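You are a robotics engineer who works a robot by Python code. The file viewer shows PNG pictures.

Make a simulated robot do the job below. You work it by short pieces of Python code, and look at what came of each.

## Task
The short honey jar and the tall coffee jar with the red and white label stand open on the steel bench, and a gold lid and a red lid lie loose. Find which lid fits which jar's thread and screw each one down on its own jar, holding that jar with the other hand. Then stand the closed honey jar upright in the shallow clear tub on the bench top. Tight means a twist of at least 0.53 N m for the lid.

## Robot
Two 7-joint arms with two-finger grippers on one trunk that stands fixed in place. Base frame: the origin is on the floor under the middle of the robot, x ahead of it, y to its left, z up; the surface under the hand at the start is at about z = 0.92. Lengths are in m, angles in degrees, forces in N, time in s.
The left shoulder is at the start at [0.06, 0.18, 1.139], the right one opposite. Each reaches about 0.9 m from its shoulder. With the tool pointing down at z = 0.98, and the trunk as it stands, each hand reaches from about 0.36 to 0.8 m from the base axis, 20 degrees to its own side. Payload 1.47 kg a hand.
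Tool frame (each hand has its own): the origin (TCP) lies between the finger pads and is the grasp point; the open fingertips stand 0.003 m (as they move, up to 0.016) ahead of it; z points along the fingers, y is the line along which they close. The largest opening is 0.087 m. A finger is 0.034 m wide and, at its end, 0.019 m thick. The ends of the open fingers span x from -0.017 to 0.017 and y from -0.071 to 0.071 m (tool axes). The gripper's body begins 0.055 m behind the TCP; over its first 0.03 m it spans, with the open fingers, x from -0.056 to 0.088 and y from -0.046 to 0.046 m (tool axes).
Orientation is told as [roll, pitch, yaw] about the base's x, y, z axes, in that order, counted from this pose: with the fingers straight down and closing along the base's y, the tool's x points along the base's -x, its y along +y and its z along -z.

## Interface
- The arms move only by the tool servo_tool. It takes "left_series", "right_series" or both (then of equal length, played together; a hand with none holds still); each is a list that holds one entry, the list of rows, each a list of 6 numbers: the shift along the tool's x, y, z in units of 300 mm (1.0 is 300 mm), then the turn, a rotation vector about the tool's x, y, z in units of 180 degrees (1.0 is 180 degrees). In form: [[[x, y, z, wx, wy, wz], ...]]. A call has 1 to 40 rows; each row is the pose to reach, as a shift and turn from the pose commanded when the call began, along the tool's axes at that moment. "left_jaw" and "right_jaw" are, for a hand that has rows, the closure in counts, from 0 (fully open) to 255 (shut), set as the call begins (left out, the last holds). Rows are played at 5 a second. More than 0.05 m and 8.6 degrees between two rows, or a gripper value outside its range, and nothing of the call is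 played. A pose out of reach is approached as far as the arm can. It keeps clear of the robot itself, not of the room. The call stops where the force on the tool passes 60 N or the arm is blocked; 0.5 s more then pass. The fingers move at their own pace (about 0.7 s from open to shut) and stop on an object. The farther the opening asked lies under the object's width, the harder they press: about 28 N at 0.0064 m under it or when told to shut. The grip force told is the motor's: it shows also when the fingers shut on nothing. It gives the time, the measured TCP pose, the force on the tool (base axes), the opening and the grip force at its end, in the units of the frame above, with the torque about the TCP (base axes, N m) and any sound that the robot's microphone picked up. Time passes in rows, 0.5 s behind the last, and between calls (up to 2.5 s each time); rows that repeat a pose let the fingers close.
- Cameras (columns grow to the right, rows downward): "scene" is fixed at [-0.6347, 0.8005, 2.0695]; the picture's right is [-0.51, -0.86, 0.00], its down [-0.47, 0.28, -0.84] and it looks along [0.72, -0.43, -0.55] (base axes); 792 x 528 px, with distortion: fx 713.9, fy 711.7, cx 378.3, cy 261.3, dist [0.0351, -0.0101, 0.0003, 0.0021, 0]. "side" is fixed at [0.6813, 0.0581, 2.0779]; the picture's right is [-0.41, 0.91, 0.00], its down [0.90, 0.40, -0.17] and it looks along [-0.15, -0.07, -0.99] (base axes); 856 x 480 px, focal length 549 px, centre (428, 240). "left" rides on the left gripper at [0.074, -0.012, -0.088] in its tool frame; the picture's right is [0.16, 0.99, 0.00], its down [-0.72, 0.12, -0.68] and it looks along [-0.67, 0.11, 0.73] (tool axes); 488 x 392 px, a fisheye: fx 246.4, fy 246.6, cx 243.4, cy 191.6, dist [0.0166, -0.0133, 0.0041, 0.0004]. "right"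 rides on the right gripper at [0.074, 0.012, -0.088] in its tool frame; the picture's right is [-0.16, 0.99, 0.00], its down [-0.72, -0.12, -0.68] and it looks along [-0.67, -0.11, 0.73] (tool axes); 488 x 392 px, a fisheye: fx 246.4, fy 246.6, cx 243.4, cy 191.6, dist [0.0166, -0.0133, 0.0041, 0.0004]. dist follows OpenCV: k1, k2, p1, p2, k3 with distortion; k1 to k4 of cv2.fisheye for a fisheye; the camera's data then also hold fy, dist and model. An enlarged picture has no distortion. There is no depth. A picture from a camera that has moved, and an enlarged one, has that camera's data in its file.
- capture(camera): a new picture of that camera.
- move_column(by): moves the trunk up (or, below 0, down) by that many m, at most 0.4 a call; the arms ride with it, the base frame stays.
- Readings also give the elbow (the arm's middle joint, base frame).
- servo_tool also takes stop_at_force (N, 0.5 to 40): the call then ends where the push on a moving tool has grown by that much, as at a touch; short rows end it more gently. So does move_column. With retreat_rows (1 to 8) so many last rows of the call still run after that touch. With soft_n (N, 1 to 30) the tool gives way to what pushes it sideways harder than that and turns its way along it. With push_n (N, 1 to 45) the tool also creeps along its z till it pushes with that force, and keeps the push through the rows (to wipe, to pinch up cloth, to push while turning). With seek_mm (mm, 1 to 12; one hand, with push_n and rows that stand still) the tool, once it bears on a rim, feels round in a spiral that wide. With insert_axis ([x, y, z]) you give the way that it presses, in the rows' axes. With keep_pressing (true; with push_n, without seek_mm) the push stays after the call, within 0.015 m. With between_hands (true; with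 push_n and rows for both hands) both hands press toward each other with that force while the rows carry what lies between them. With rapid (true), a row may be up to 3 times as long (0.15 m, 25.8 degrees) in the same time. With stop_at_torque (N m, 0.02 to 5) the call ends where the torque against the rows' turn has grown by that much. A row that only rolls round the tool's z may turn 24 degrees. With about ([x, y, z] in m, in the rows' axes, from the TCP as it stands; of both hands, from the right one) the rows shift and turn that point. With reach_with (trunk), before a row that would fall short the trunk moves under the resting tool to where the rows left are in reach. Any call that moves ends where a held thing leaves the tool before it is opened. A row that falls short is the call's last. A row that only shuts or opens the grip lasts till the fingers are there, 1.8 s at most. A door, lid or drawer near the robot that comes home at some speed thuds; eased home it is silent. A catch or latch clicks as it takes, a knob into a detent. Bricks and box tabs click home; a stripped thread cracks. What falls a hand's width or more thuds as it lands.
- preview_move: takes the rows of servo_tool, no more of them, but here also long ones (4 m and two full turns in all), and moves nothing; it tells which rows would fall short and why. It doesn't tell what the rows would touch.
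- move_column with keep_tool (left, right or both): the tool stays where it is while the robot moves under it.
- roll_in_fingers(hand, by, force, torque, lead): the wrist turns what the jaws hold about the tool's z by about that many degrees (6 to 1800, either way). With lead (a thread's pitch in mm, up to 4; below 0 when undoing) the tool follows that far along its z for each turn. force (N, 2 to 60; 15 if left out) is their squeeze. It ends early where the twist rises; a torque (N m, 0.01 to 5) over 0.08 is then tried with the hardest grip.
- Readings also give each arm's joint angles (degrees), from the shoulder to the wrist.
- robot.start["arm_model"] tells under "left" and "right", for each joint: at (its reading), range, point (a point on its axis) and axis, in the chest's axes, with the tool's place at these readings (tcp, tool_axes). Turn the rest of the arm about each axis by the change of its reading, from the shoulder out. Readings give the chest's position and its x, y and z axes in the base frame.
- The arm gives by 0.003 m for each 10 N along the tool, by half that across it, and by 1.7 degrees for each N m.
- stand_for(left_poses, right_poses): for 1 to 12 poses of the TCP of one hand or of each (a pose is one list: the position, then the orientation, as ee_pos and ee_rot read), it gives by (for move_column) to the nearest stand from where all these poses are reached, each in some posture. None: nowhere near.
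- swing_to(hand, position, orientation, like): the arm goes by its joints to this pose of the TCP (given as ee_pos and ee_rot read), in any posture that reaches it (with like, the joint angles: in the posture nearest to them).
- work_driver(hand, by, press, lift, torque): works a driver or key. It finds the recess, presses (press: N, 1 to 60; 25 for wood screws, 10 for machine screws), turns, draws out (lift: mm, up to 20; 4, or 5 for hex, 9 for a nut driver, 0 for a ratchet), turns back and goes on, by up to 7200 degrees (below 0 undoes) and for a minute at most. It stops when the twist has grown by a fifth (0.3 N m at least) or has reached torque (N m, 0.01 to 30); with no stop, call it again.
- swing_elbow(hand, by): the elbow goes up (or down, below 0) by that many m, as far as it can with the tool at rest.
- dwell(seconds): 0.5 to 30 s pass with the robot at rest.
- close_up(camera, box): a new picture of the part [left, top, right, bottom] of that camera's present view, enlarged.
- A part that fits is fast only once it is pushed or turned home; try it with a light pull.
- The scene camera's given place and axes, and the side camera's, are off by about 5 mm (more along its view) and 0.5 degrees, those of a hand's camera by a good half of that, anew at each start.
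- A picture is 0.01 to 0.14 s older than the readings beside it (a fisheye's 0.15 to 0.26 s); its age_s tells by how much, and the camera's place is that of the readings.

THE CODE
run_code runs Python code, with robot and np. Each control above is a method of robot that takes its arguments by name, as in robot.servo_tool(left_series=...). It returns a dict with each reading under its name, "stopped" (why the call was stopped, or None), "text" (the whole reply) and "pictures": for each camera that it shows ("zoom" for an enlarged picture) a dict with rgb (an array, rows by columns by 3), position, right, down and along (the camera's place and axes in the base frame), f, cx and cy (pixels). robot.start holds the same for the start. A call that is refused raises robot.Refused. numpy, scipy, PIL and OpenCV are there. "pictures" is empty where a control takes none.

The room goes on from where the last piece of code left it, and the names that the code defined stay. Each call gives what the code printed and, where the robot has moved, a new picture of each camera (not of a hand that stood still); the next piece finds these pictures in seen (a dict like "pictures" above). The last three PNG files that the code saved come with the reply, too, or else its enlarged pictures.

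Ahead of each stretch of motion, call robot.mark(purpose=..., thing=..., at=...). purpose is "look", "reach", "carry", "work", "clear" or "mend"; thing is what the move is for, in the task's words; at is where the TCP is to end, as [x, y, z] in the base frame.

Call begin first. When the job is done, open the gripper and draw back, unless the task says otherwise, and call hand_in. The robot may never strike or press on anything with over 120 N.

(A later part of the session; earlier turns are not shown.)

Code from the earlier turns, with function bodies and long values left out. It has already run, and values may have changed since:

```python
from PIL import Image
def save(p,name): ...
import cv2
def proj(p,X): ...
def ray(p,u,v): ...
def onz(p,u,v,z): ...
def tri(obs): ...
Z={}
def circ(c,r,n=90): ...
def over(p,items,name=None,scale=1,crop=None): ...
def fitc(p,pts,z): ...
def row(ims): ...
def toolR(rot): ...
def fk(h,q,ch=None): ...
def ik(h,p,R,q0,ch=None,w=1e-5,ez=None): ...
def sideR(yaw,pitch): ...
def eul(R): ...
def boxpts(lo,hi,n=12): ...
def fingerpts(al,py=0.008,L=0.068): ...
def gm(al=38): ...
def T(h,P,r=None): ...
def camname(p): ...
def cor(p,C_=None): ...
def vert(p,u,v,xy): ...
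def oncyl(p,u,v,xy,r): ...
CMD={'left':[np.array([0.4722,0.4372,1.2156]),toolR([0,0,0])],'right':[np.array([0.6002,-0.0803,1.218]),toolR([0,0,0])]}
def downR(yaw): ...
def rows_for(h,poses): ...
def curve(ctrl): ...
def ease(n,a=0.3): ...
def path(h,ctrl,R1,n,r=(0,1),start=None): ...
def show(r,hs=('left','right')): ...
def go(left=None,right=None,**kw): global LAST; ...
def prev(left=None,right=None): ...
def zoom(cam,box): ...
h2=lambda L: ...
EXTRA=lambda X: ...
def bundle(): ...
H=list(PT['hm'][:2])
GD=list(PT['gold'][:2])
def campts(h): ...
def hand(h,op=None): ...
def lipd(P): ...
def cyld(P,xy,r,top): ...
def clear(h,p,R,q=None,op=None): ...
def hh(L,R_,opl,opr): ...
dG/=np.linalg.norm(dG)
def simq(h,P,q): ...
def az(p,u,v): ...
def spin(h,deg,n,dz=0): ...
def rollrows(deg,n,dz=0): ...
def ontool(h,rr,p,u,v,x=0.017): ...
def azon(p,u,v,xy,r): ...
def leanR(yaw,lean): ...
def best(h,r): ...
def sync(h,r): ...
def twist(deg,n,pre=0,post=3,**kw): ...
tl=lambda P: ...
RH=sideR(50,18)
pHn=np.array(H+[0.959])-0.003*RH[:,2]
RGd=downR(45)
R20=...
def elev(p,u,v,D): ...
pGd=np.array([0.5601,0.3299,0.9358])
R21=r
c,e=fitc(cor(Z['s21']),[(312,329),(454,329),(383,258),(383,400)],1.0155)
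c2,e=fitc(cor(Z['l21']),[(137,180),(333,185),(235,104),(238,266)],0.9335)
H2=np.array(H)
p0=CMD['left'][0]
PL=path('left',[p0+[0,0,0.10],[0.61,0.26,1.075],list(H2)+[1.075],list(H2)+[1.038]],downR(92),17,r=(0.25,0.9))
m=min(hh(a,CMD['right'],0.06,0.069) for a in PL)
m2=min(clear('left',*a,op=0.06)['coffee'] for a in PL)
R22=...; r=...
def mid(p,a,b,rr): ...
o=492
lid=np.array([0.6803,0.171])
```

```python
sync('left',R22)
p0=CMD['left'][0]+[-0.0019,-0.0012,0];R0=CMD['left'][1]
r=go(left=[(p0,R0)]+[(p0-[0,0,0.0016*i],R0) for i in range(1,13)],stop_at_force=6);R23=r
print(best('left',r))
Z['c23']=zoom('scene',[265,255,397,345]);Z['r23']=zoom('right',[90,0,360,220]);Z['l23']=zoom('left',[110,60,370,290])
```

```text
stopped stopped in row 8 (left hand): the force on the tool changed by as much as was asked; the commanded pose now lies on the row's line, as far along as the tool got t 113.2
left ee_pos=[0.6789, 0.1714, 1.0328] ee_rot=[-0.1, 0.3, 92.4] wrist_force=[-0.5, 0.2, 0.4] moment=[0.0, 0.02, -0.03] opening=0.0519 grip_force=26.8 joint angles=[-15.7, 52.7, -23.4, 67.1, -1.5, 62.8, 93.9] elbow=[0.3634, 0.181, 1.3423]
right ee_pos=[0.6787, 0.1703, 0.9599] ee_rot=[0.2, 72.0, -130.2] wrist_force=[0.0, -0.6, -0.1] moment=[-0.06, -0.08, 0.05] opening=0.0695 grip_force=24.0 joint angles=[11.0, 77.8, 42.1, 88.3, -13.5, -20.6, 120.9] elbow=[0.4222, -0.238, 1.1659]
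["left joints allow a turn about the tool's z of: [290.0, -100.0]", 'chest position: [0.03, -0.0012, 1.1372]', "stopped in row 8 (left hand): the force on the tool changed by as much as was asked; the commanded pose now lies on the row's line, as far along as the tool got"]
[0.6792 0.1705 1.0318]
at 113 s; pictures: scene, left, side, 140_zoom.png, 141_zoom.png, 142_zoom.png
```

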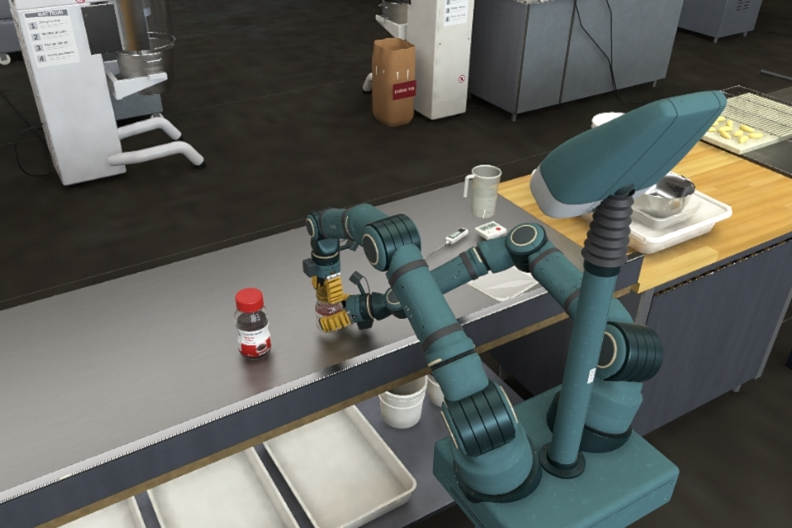

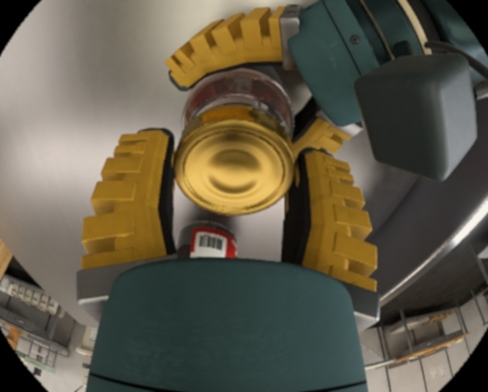

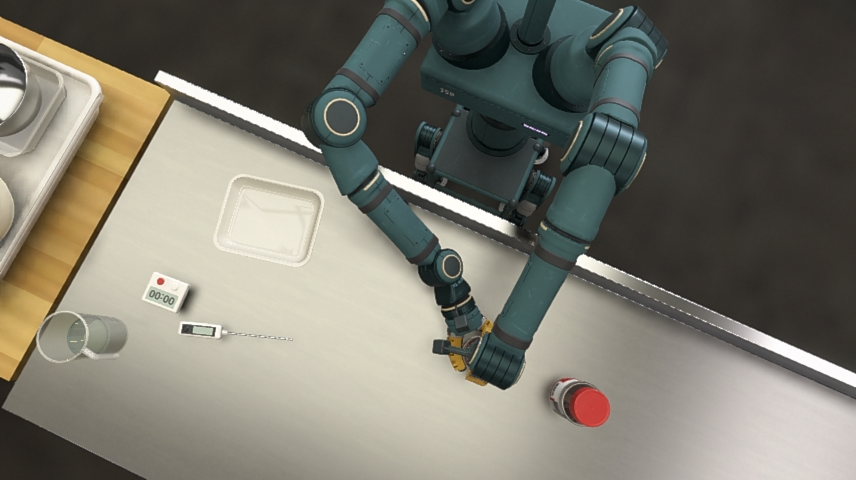

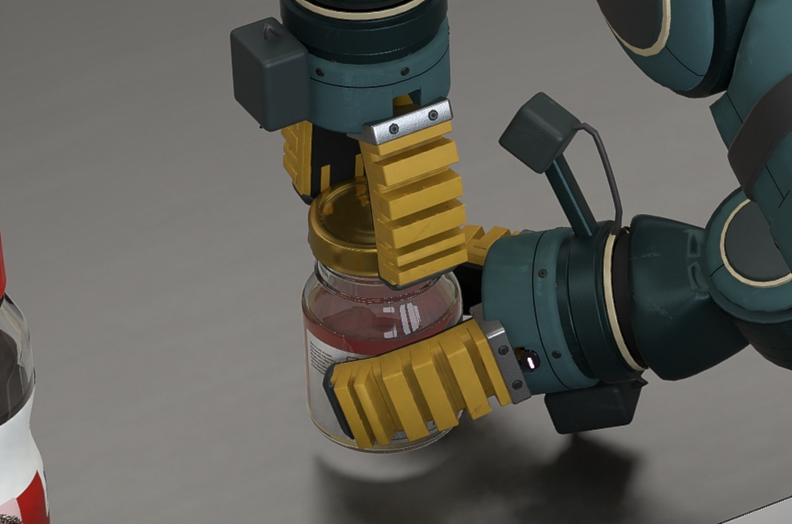

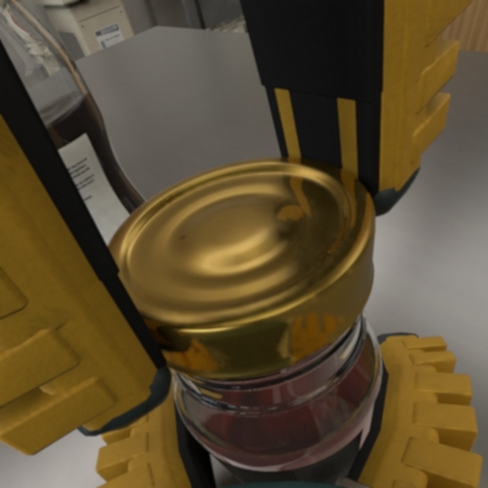

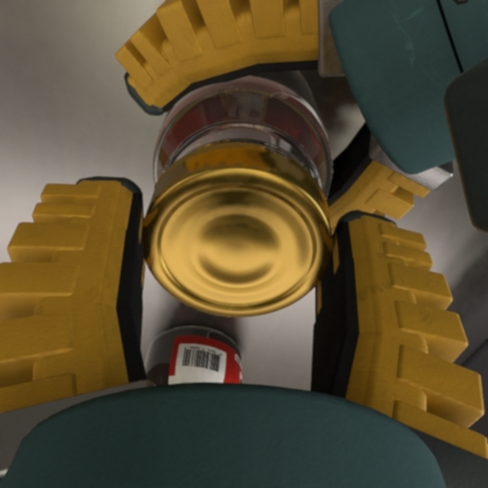

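```python
Z['l24']=zoom('left',[160,60,310,200]);Z['r24']=zoom('right',[120,30,330,250]);Z['c24']=zoom('scene',[300,280,360,330])
save(Z['c24'],'c.png')
for k,n in (('l24','a.png'),('r24','b.png')): Image.fromarray(cv2.resize(Z[k]['rgb'].astype(np.uint8),None,fx=2,fy=2,interpolation=cv2.INTER_CUBIC)).save(n)
```

```text
at 113 s; pictures: c.png, a.png, b.png
```

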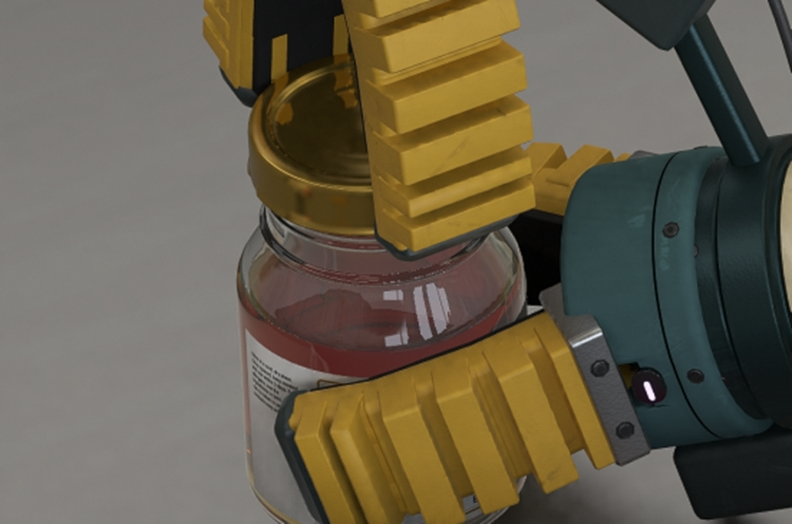

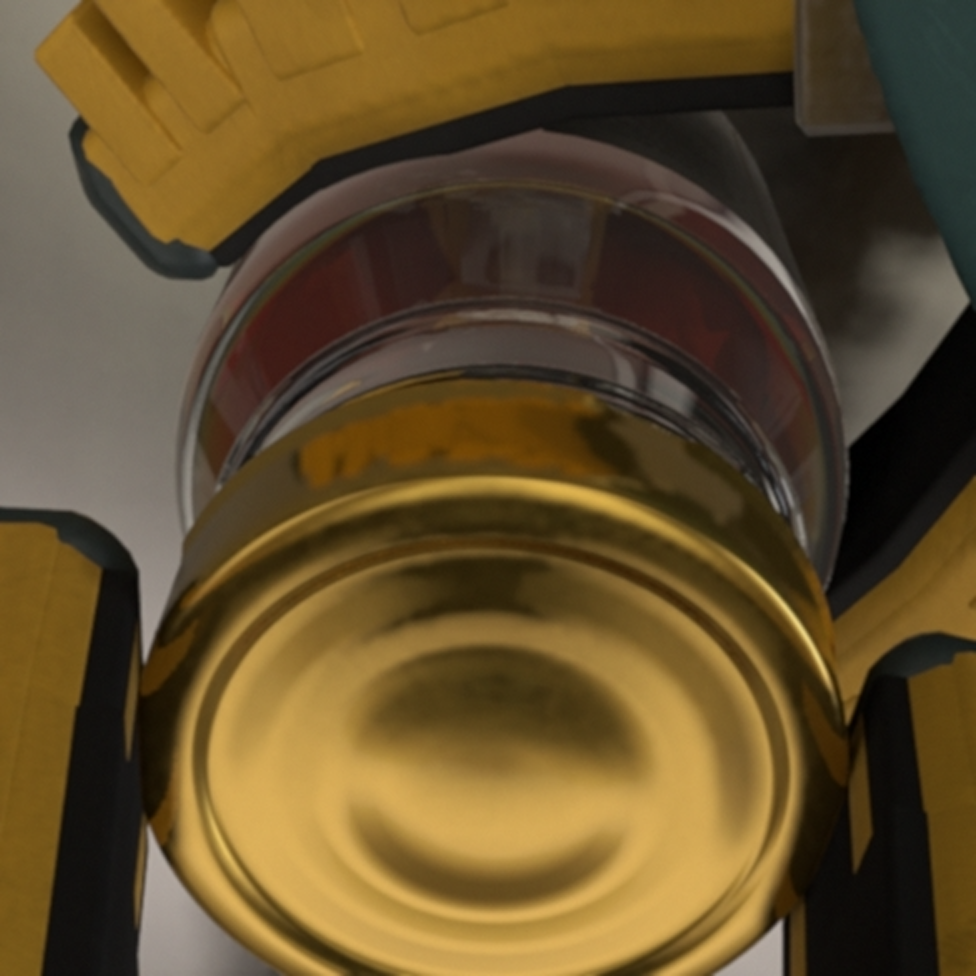

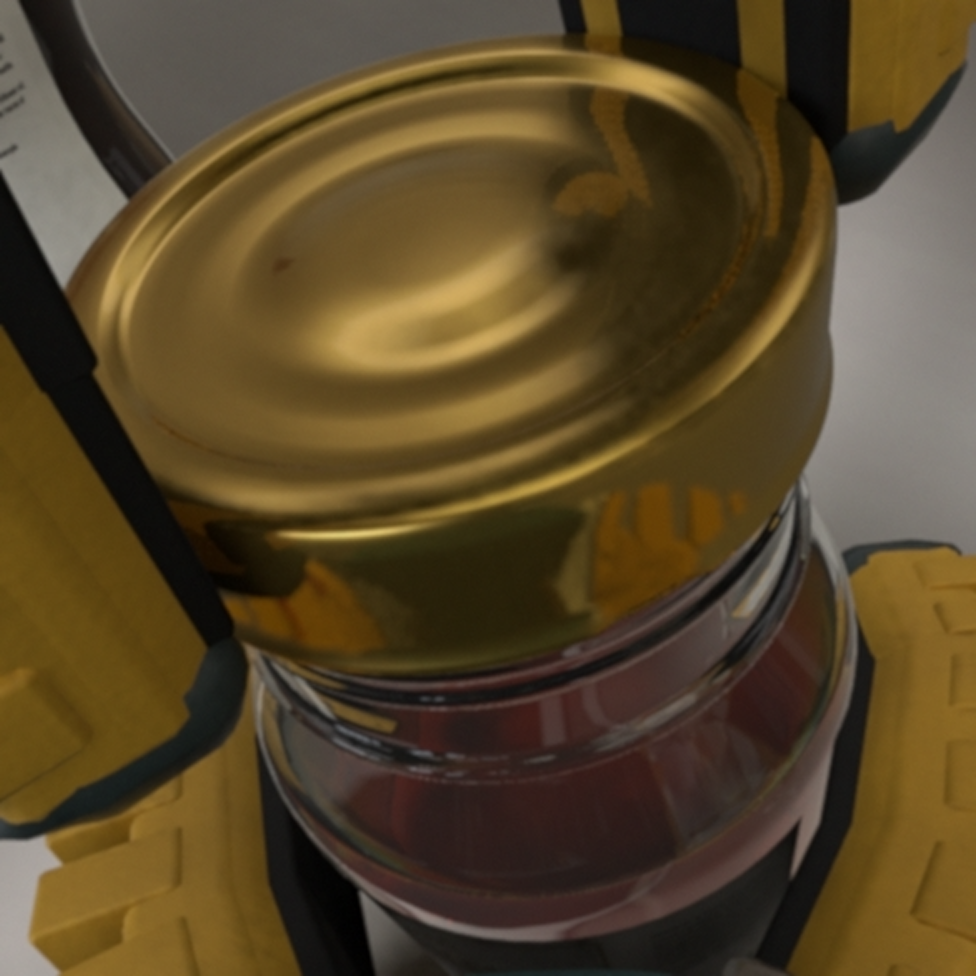

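```python
def azc(p,pts,z):
    q=cor(p);c,e=fitc(q,h2(pts),z);d=c[:2]-q['position'][:2]
    return round(np.degrees(np.arctan2(d[1],d[0])),2),round(np.linalg.norm(d),4),c,e
print('L lid',azc(Z['l24'],[(198,755),(783,770),(490,542),(290,595),(690,600),(280,915),(700,925)],1.029))
print('L lid outer',azc(Z['l24'],[(140,740),(850,770),(495,472),(240,560),(750,560),(230,940),(760,935)],1.028))
print('L bead',azc(Z['l24'],[(217,490),(290,378),(400,315),(510,297),(650,330),(760,420),(805,520)],1.0))
print('L shoulder',azc(Z['l24'],[(175,480),(212,325),(330,188),(640,160),(780,270),(850,480)],0.98))
print('R lid',azc(Z['r24'],[(110,320),(160,420),(320,466),(560,415),(700,320),(762,200),(700,90),(540,62),(300,120)],1.029))
print('R bead',azc(Z['r24'],[(255,670),(330,745),(460,783),(620,745),(750,650),(808,540)],1.0))
print('R shoulder',azc(Z['r24'],[(255,720),(310,840),(420,912),(720,850),(830,730),(856,620)],0.98))
for u,v in [(249,125),(248,170)]: print('scene lid',vert(Z['c24'],u,v,[0.6789,0.1702]))
for u,v in [(259,225),(237,285),(526,280),(494,225)]: print('scene jar',vert(Z['c24'],u,v,[0.6789,0.1702]))
print('gold on bench',[vert(Z['c2'],u,v,GD) for u,v in [(131.5,450),(257,440),(131,468),(260,462)]])
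```

```text
L lid (np.float64(98.45), np.float64(0.0706), array([0.6816, 0.1699, 0.0231]), array([ 0.3,  0.2, -0.5,  0.1,  0.1, -0.2, -0.1]))
L lid outer (np.float64(98.63), np.float64(0.0717), array([0.6812, 0.171 , 0.0284]), array([-0. ,  0.3,  0. , -0.4,  0.3,  0.4, -0.5]))
L bead (np.float64(99.22), np.float64(0.0701), array([0.6807, 0.1693, 0.0286]), array([ 0. , -0. , -0.1,  0. ,  0. ,  0. , -0. ]))
L shoulder (np.float64(99.44), np.float64(0.0702), array([0.6804, 0.1693, 0.0353]), array([ 0.3, -0.5,  0.1,  0.4, -0.2, -0. ]))
R lid (np.float64(61.47), np.float64(0.0623), array([0.6782, 0.1644, 0.0224]), array([ 0.5,  0.1, -0.2, -0.3, -0.2,  0.1,  0.7, -0.3, -0.5]))
R bead (np.float64(62.01), np.float64(0.0632), array([0.6781, 0.1654, 0.0283]), array([-0.2,  0. ,  0.4, -0.2, -0.3,  0.3]))
R shoulder (np.float64(62.32), np.float64(0.0653), array([0.6788, 0.1675, 0.0358]), array([-0.3, -0. ,  0.7, -0.6, -0.2,  0.4]))
scene lid (np.float64(1.0294610853905513), np.float64(0.029950578741987734))
scene lid (np.float64(1.0162797953240315), np.float64(0.030789484969463238))
scene jar (np.float64(0.9997607686596137), np.float64(0.028895966992407502))
scene jar (np.float64(0.9823095890047309), np.float64(0.0349970368361112))
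scene jar (np.float64(0.9795355738009612), np.float64(0.03492642391843473))
scene jar (np.float64(0.9963189923177485), np.float64(0.02762326199398616))
gold on bench [(np.float64(0.9343661473423339), np.float64(0.028865144481379137)), (np.float64(0.9325315747119798), np.float64(0.02853423257500388)), (np.float64(0.9235522958679443), np.float64(0.02988698755215647)), (np.float64(0.9189724732945754), np.float64(0.029178406922704275))]
at 113 s; pictures: none, as the robot has not moved
```

```python
sync('left',R23)
p0=CMD['left'][0]+[-0.0011,-0.0007,0];R0=CMD['left'][1]
r=go(left=[(p0,R0)]+[(p0-[0,0,0.0015*i],R0) for i in range(1,12)],stop_at_force=7);R24=r
print(best('left',r))
Z['c25']=zoom('scene',[300,280,360,330]);Z['r25']=zoom('right',[120,30,330,250]);Z['l25']=zoom('left',[160,60,310,200])
```

```text
stopped stopped in row 10 (left hand): the force on the tool changed by as much as was asked; the commanded pose now lies on the row's line, as far along as the tool got t 115.7
left ee_pos=[0.6777, 0.1713, 1.0256] ee_rot=[-0.4, -0.1, 92.4] wrist_force=[0.7, 0.2, 0.3] moment=[-0.01, 0.01, -0.02] opening=0.0519 grip_force=27.1 joint angles=[-16.0, 52.8, -23.7, 68.2, -1.7, 61.4, 94.2] elbow=[0.3656, 0.1808, 1.3455]
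right ee_pos=[0.6782, 0.1708, 0.9596] ee_rot=[0.7, 71.8, -129.6] wrist_force=[-0.1, 0.5, 0.5] moment=[0.0, -0.01, -0.03] opening=0.0695 grip_force=24.0 joint angles=[10.8, 77.7, 41.9, 88.4, -13.3, -20.7, 120.8] elbow=[0.4226, -0.2377, 1.1714]
["left joints allow a turn about the tool's z of: [290.0, -100.0]", 'chest position: [0.0299, -0.0012, 1.1372]', "stopped in row 10 (left hand): the force on the tool changed by as much as was asked; the commanded pose now lies on the row's line, as far along as the tool got"]
[0.6779 0.1702 1.0252]
at 116 s; pictures: scene, left, side, 148_zoom.png, 149_zoom.png, 150_zoom.png
```

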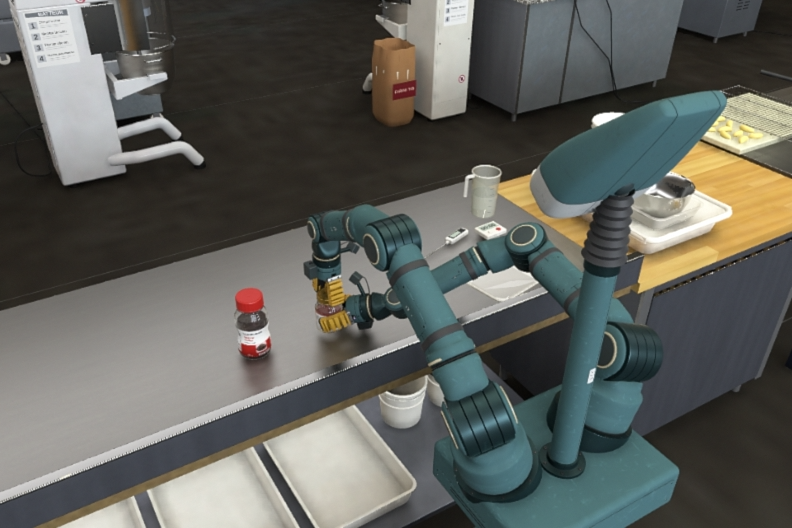

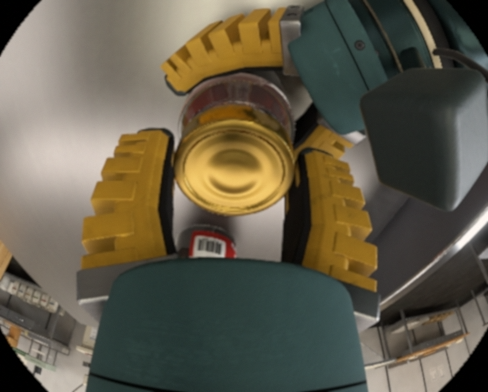

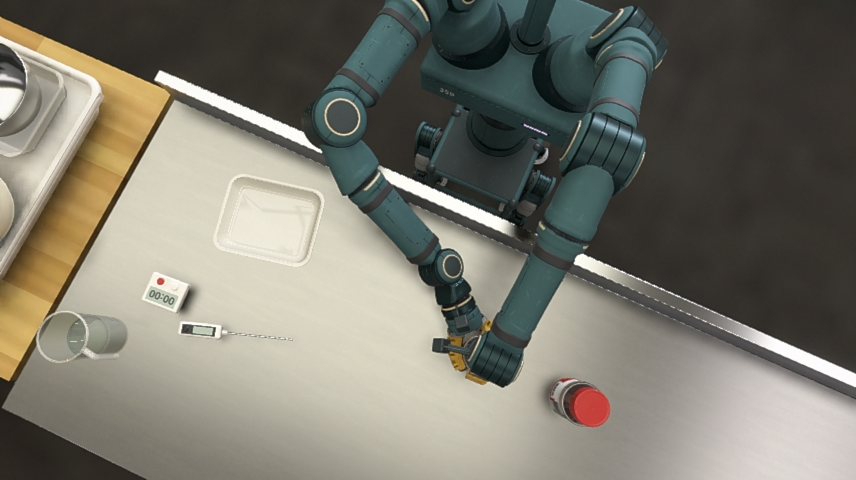

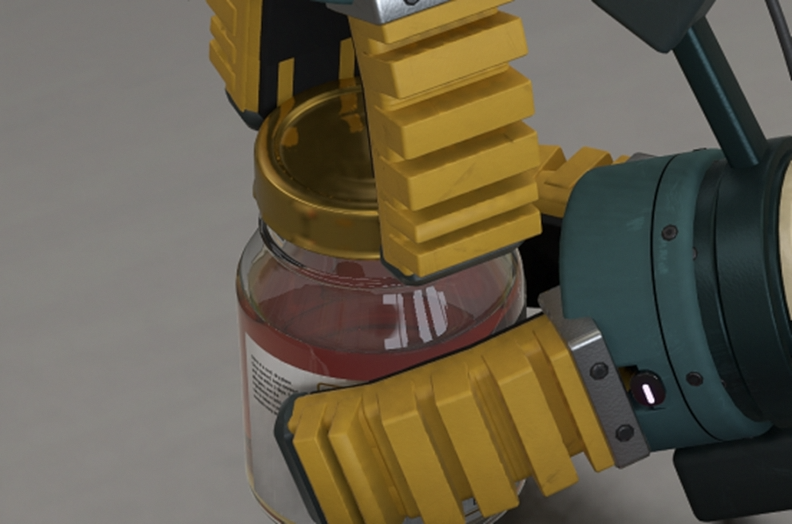

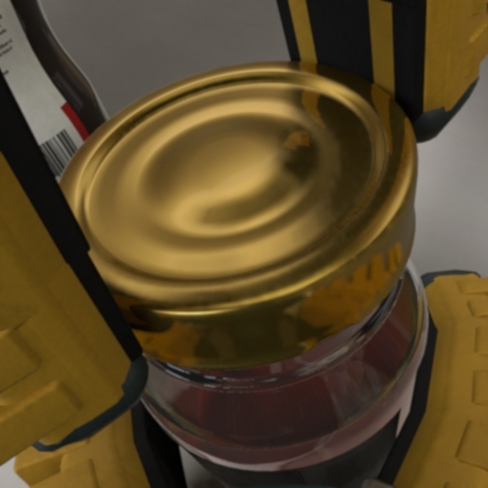

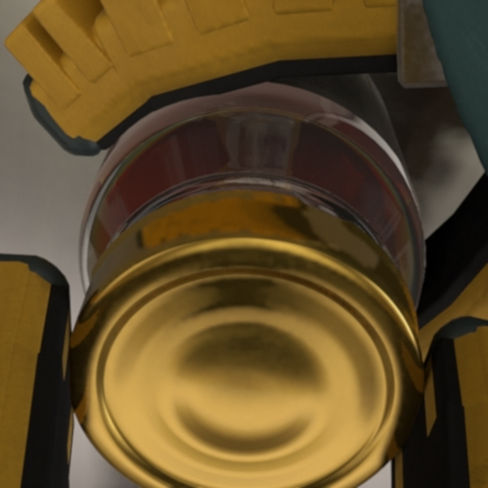

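```python
sync('right',R24);sync('left',R24)
for z,op in ((1.024,0.058),(1.021,0.058),(1.021,0.074)):
    print(z,op,[(y,int(1000*hh((np.r_[CMD['left'][0][:2],z],downR(y)),CMD['right'],op,0.069)[0])) for y in range(-50,141,10)])
print(robot.preview_move(left_series=rollrows(90,9))['text'])
```

```text
1.024 0.058 [(-50, 3), (-40, 2), (-30, 2), (-20, 0), (-10, 2), (0, 2), (10, 6), (20, 14), (30, 21), (40, 22), (50, 22), (60, 22), (70, 21), (80, 15), (90, 10), (100, 5), (110, 2), (120, 1), (130, 3), (140, 2)]
1.021 0.058 [(-50, 1), (-40, 2), (-30, 1), (-20, 2), (-10, 1), (0, 3), (10, 5), (20, 14), (30, 18), (40, 20), (50, 20), (60, 20), (70, 18), (80, 14), (90, 8), (100, 3), (110, 2), (120, 3), (130, 1), (140, 2)]
1.021 0.074 [(-50, 1), (-40, 2), (-30, 1), (-20, 2), (-10, 2), (0, 3), (10, 5), (20, 14), (30, 17), (40, 20), (50, 20), (60, 20), (70, 18), (80, 14), (90, 8), (100, 2), (110, 2), (120, 2), (130, 1), (140, 2)]
every row is in reach
at 116 s; pictures: scene, side
```

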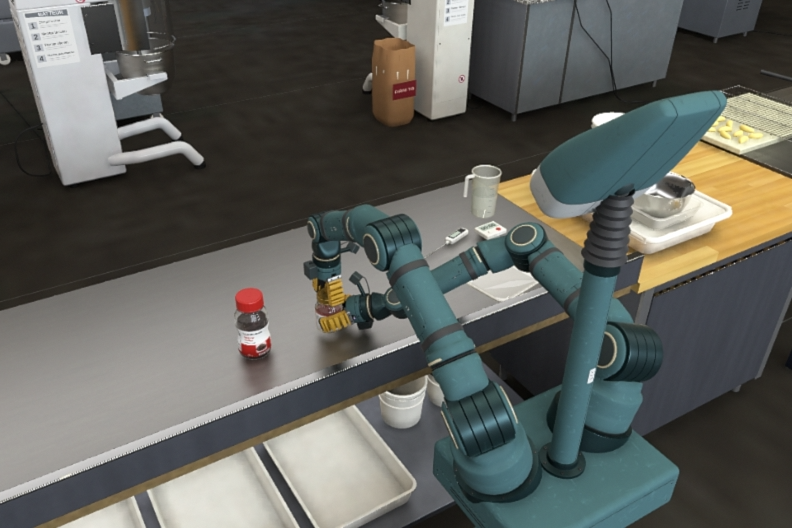

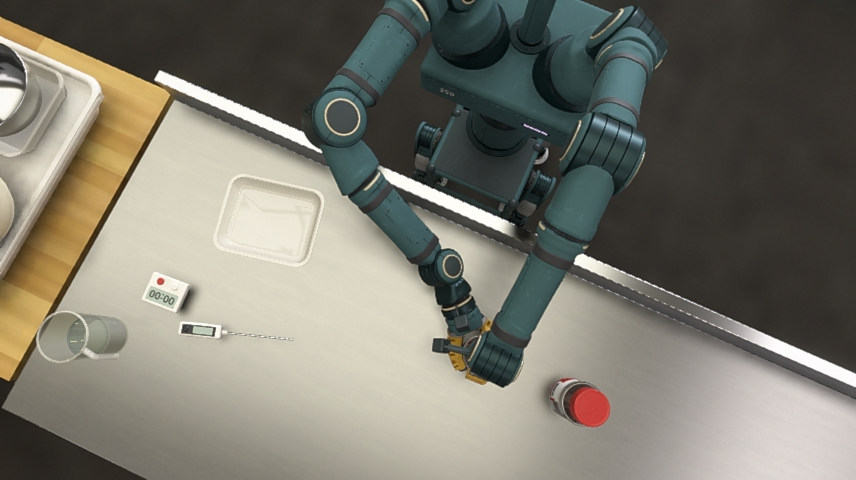

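```python
robot.mark(purpose='work',thing='gold lid on the honey jar',at=[0.678,0.170,1.021])
r=twist(78,8,pre=1,post=0,push_n=5,stop_at_torque=0.25);R25=r;print(best('left',r))
Z['c26']=zoom('scene',[300,280,360,330]);Z['r26']=zoom('right',[120,30,330,250]);Z['l26']=zoom('left',[160,60,310,200])
```

```text
stopped None t 117.9
left ee_pos=[0.6777, 0.1695, 1.0248] ee_rot=[-0.2, -0.3, 14.2] wrist_force=[1.5, -2.0, 5.9] moment=[-0.01, 0.0, 0.04] opening=0.0524 grip_force=28.7 joint angles=[-7.0, 51.0, -6.9, 68.2, -16.5, 62.5, 24.7] elbow=[0.3644, 0.217, 1.3377]
right ee_pos=[0.678, 0.171, 0.9606] ee_rot=[0.8, 71.8, -129.6] wrist_force=[0.0, 0.9, 0.2] moment=[-0.01, 0.0, -0.08] opening=0.0695 grip_force=23.5 joint angles=[10.8, 77.7, 41.8, 88.4, -13.3, -20.9, 120.8] elbow=[0.4226, -0.2377, 1.1714]
["left joints allow a turn about the tool's z of: [220.0, -180.0]", 'chest position: [0.0298, -0.0014, 1.1373]']
[0.6779 0.1693 1.0241]
at 118 s; pictures: scene, left, side, 155_zoom.png, 156_zoom.png, 157_zoom.png
```

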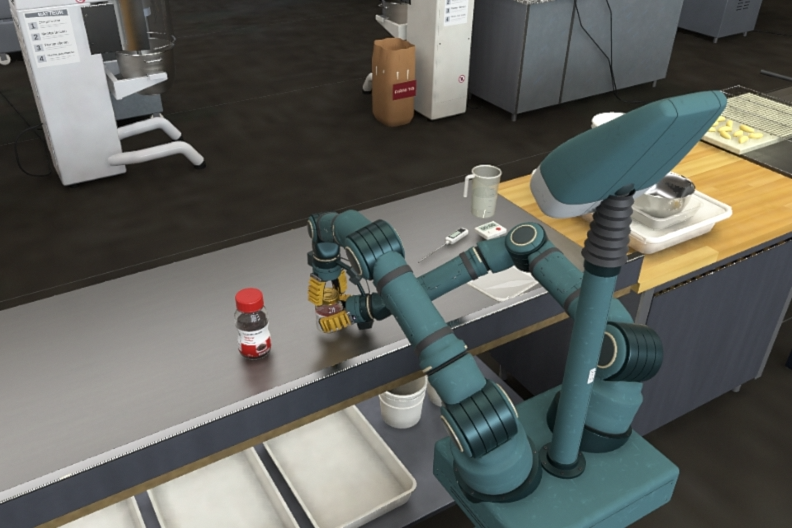

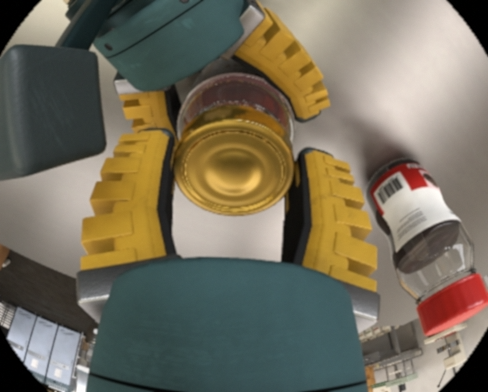

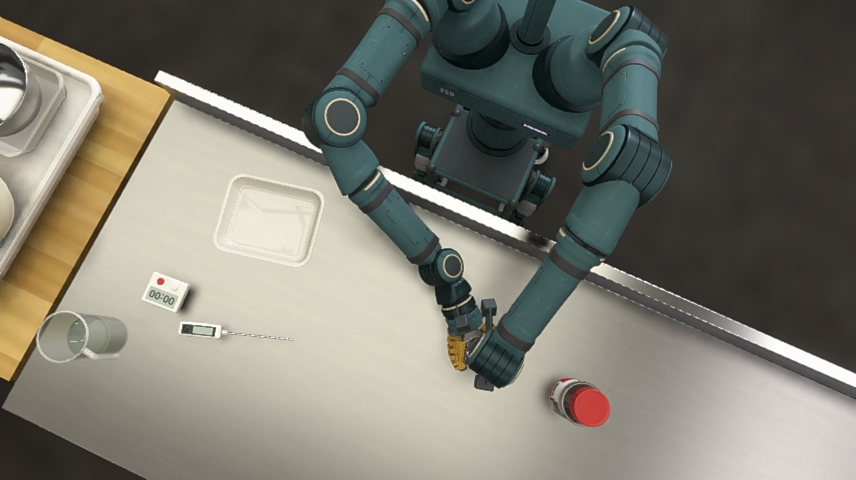

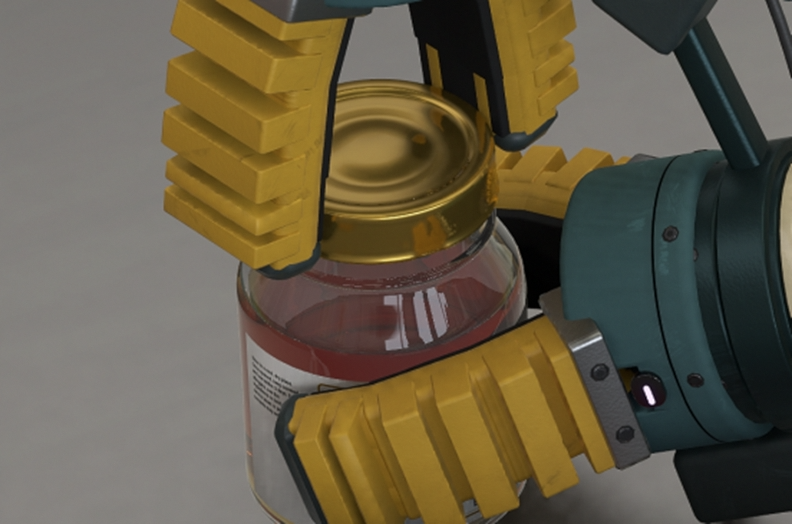

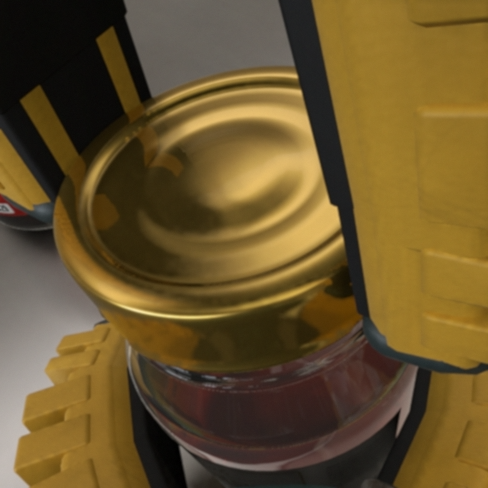

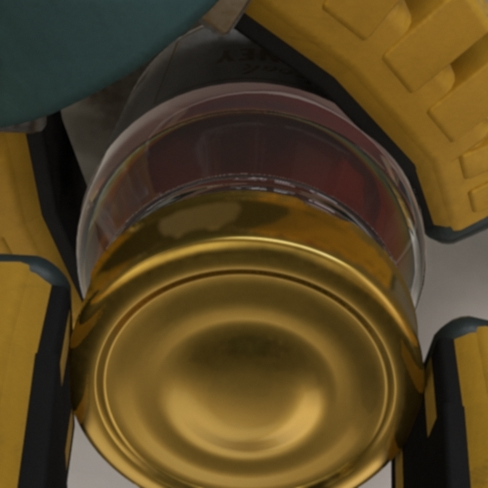

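```python
def back(deg,dz=0.0,dxy=(0,0)):
    d=CMD['left'][1].T@np.array([dxy[0],dxy[1],dz])/0.3;d=[float(v) for v in d]
    rows=[d+[0,0,0]]*2+[d+[0,0,-float(deg*u)/180] for u in ease(6,0.25)]
    r=robot.servo_tool(left_series=[rows],left_jaw=66);show(r,('left',));sync('left',r);print(best('left',r));return r
def shut(target=None):
    d=[0.,0.,0.] if target is None else [float(v) for v in CMD['left'][1].T@(target-CMD['left'][0])/0.3]
    r=robot.servo_tool(left_series=[[d+[0,0,0]]*(1 if target is None else 2)],left_jaw=255);show(r,('left',));sync('left',r);return r
r=back(75)
Z['l27']=zoom('left',[160,60,310,200])
if not r['stopped'] and r['left_opening']>0.06:
    r=shut()
    if 0.05<r['left_opening']<0.06:
        r=twist(74,8,pre=0,post=0,push_n=5,stop_at_torque=0.25);print(best('left',r))
Z['c27']=zoom('scene',[300,280,360,330]);Z['r27']=zoom('right',[120,30,330,250])
```

```text
stopped None t 120.6
left ee_pos=[0.6771, 0.1706, 1.0222] ee_rot=[-0.2, -0.1, 89.3] wrist_force=[-0.2, 0.9, 0.8] moment=[0.0, 0.0, 0.04] opening=0.0659 grip_force=2.8 joint angles=[-15.9, 53.1, -23.8, 68.3, -1.5, 61.3, 91.1] elbow=[0.365, 0.1802, 1.3426]
["left joints allow a turn about the tool's z of: [290.0, -110.0]", 'chest position: [0.0299, -0.0012, 1.1372]']
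[0.6772 0.17   1.0216]
stopped None t 121.8
left ee_pos=[0.6773, 0.1707, 1.0217] ee_rot=[-0.2, -0.1, 89.3] wrist_force=[0.7, -0.6, 1.0] moment=[0.03, 0.05, 0.03] opening=0.0534 grip_force=28.2 joint angles=[-15.9, 53.2, -23.8, 68.2, -1.5, 61.3, 91.1] elbow=[0.3628, 0.18, 1.3413]
["left joints allow a turn about the tool's z of: [290.0, -110.0]", 'chest position: [0.0299, -0.0012, 1.1372]']
stopped None t 123.8
left ee_pos=[0.6775, 0.1704, 1.0207] ee_rot=[-0.1, -0.2, 15.3] wrist_force=[3.6, 0.0, 2.7] moment=[-0.02, 0.04, 0.04] opening=0.0545 grip_force=28.4 joint angles=[-7.4, 51.3, -7.8, 68.3, -15.8, 62.2, 25.4] elbow=[0.366, 0.2154, 1.3382]
right ee_pos=[0.678, 0.171, 0.9606] ee_rot=[1.0, 71.9, -129.4] wrist_force=[-1.3, -0.3, 0.0] moment=[-0.02, -0.05, -0.04] opening=0.0695 grip_force=24.0 joint angles=[10.8, 77.6, 41.8, 88.5, -13.3, -20.9, 120.8] elbow=[0.4226, -0.2377, 1.1714]
["left joints allow a turn about the tool's z of: [220.0, -180.0]", 'chest position: [0.0299, -0.0013, 1.1372]']
[0.6777 0.1698 1.0203]
at 124 s; pictures: scene, left, side, 160_zoom.png, 163_zoom.png, 164_zoom.png
```

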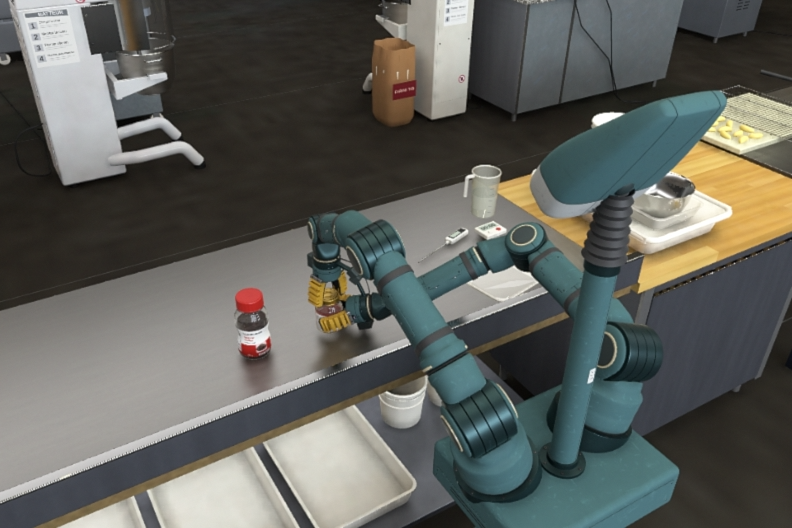

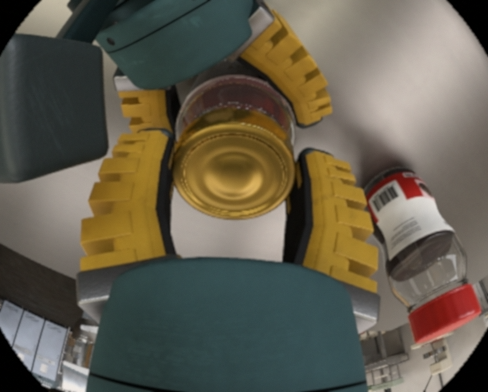

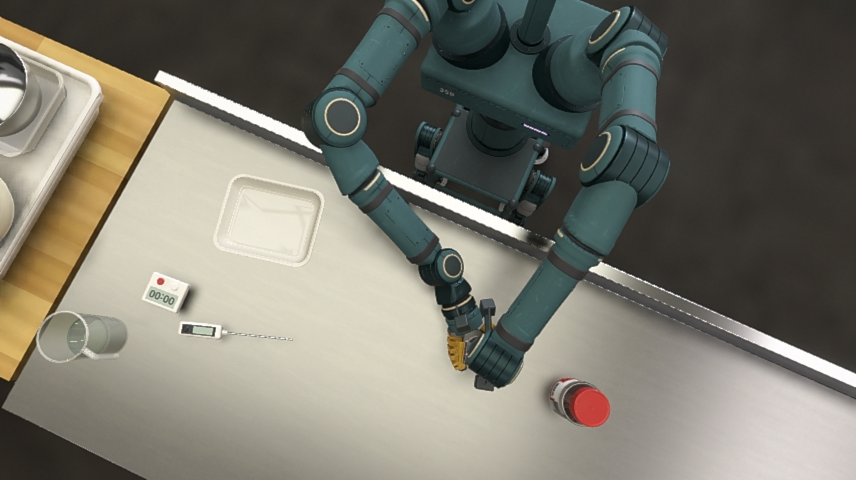

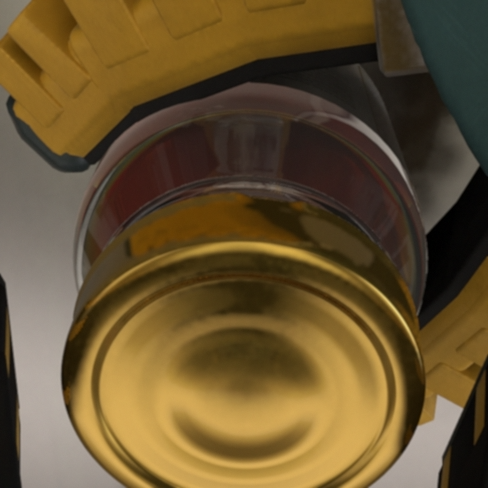

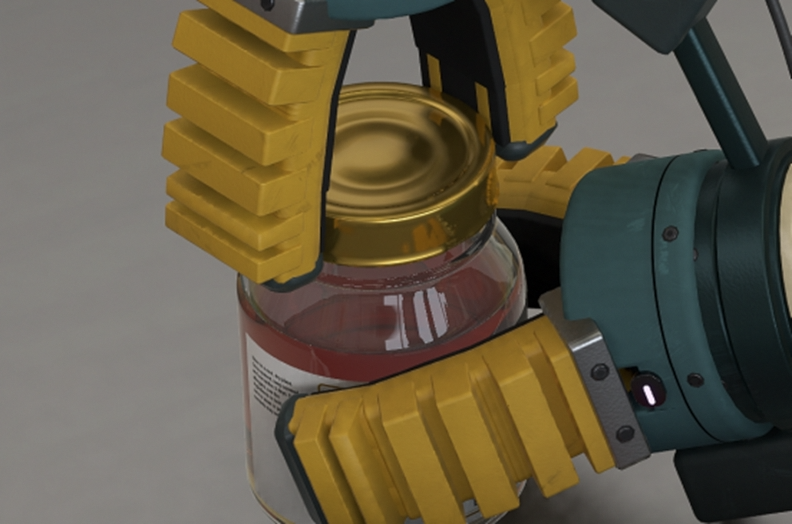

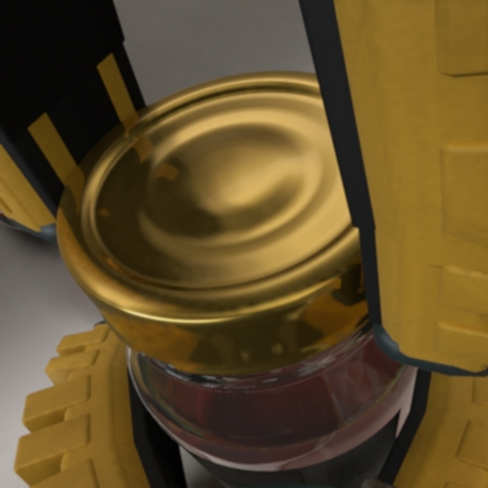

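```python
r=back(73,dz=0.0008,dxy=(0.0009,0))
if not r['stopped'] and r['left_opening']>0.06:
    r=shut()
    if 0.05<r['left_opening']<0.06:
        r=twist(72,9,pre=0,post=0,push_n=6,stop_at_torque=0.2);print(best('left',r))
Z['c28']=zoom('scene',[300,280,360,330]);Z['r28']=zoom('right',[120,30,330,250])
```

```text
stopped None t 125.9
left ee_pos=[0.6785, 0.1709, 1.0193] ee_rot=[-0.1, 0.0, 88.3] wrist_force=[1.0, 0.5, 0.9] moment=[0.0, -0.02, 0.02] opening=0.0651 grip_force=2.4 joint angles=[-15.9, 53.6, -24.1, 67.9, -0.9, 61.3, 89.7] elbow=[0.3659, 0.1771, 1.3371]
["left joints allow a turn about the tool's z of: [290.0, -110.0]", 'chest position: [0.0299, -0.0012, 1.1372]']
[0.6785 0.1698 1.0188]
stopped None t 127.0
left ee_pos=[0.6783, 0.1708, 1.0196] ee_rot=[0.0, 0.0, 88.3] wrist_force=[-1.7, 0.1, 0.2] moment=[0.0, -0.03, 0.01] opening=0.0546 grip_force=27.0 joint angles=[-15.9, 53.6, -24.1, 67.8, -0.9, 61.4, 89.7] elbow=[0.3659, 0.1771, 1.3371]
["left joints allow a turn about the tool's z of: [290.0, -110.0]", 'chest position: [0.0299, -0.0012, 1.1372]']
stopped None t 129.2
left ee_pos=[0.6796, 0.1706, 1.0174] ee_rot=[-0.2, 0.0, 16.6] wrist_force=[-0.7, 1.4, 5.1] moment=[-0.05, 0.07, 0.01] opening=0.0557 grip_force=27.0 joint angles=[-7.7, 51.8, -8.6, 67.8, -14.9, 62.1, 26.1] elbow=[0.3665, 0.2166, 1.3361]
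right ee_pos=[0.6783, 0.1698, 0.9601] ee_rot=[0.6, 72.0, -129.8] wrist_force=[2.8, -0.1, 0.3] moment=[0.04, 0.0, -0.06] opening=0.0695 grip_force=24.2 joint angles=[10.9, 77.7, 41.9, 88.3, -13.4, -20.7, 120.8] elbow=[0.423, -0.2354, 1.1689]
["left joints allow a turn about the tool's z of: [220.0, -180.0]", 'chest position: [0.0297, -0.0012, 1.1372]']
[0.6795 0.1699 1.0175]
at 129 s; pictures: scene, side, 169_zoom.png, 170_zoom.png
```

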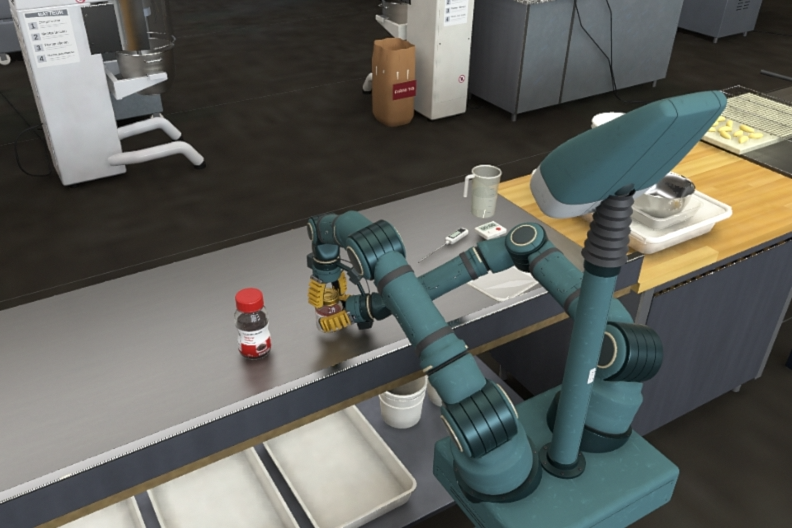

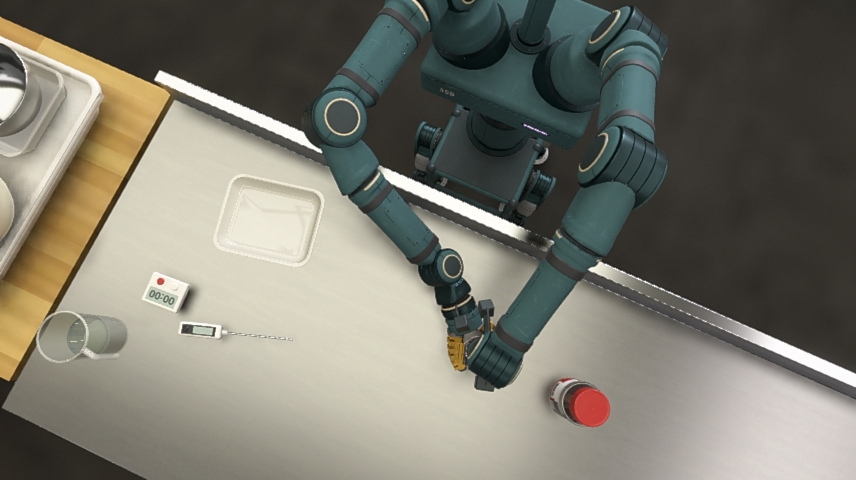

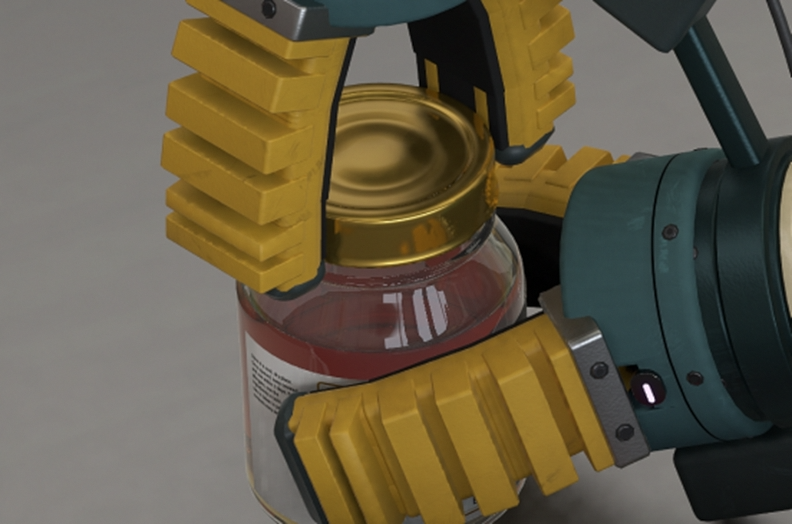

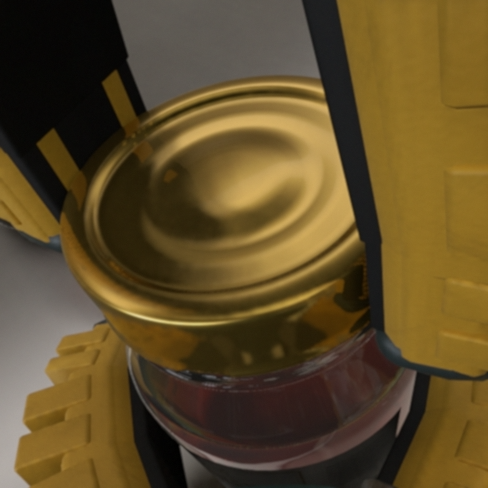

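```python
r=back(70,dz=0.0018,dxy=(-0.0003,0))
if not r['stopped'] and r['left_opening']>0.06:
    r=shut()
    if 0.05<r['left_opening']<0.06:
        r=twist(68,17,pre=0,post=0,push_n=10,stop_at_torque=0.2);print(best('left',r))
Z['c29']=zoom('scene',[300,280,360,330]);Z['r29']=zoom('right',[120,30,330,250])
```

```text
stopped None t 131.3
left ee_pos=[0.6778, 0.172, 1.0188] ee_rot=[-0.1, -0.1, 86.4] wrist_force=[-1.1, 0.4, -0.9] moment=[0.0, 0.0, -0.02] opening=0.0655 grip_force=3.4 joint angles=[-16.0, 53.6, -24.4, 68.3, -0.8, 61.0, 87.7] elbow=[0.3638, 0.1784, 1.3372]
["left joints allow a turn about the tool's z of: [290.0, -110.0]", 'chest position: [0.0299, -0.0012, 1.1372]']
[0.6776 0.171  1.0176]
stopped None t 132.6
left ee_pos=[0.6781, 0.172, 1.0185] ee_rot=[0.0, -0.3, 86.1] wrist_force=[0.3, 0.8, -0.6] moment=[0.02, 0.01, 0.05] opening=0.0556 grip_force=26.9 joint angles=[-16.0, 53.6, -24.3, 68.2, -1.0, 60.9, 87.5] elbow=[0.3638, 0.1784, 1.3372]
["left joints allow a turn about the tool's z of: [290.0, -110.0]", 'chest position: [0.0299, -0.0012, 1.1372]']
stopped stopped in row 8 (left hand): the torque grew by the amount asked; the commanded pose is now the measured one t 134.6
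left ee_pos=[0.6783, 0.1703, 1.0175] ee_rot=[-0.2, -0.2, 61.8] wrist_force=[0.4, -0.1, 0.6] moment=[0.09, 0.1, -0.21] opening=0.0563 grip_force=26.7 joint angles=[-13.3, 52.8, -19.1, 68.3, -5.9, 60.9, 66.1] elbow=[0.365, 0.1889, 1.3358]
right ee_pos=[0.6779, 0.1708, 0.9609] ee_rot=[1.0, 71.9, -129.4] wrist_force=[1.0, 1.1, 0.6] moment=[-0.04, -0.02, 0.23] opening=0.0695 grip_force=23.9 joint angles=[10.9, 77.6, 41.9, 88.4, -13.4, -20.6, 120.7] elbow=[0.4182, -0.239, 1.1724]
["left joints allow a turn about the tool's z of: [260.0, -130.0]", 'chest position: [0.0299, -0.0012, 1.1371]', 'stopped in row 8 (left hand): the torque grew by the amount asked; the commanded pose is now the measured one']
[0.6782 0.1701 1.0166]
at 135 s; pictures: scene, left, side, 175_zoom.png, 176_zoom.png
```

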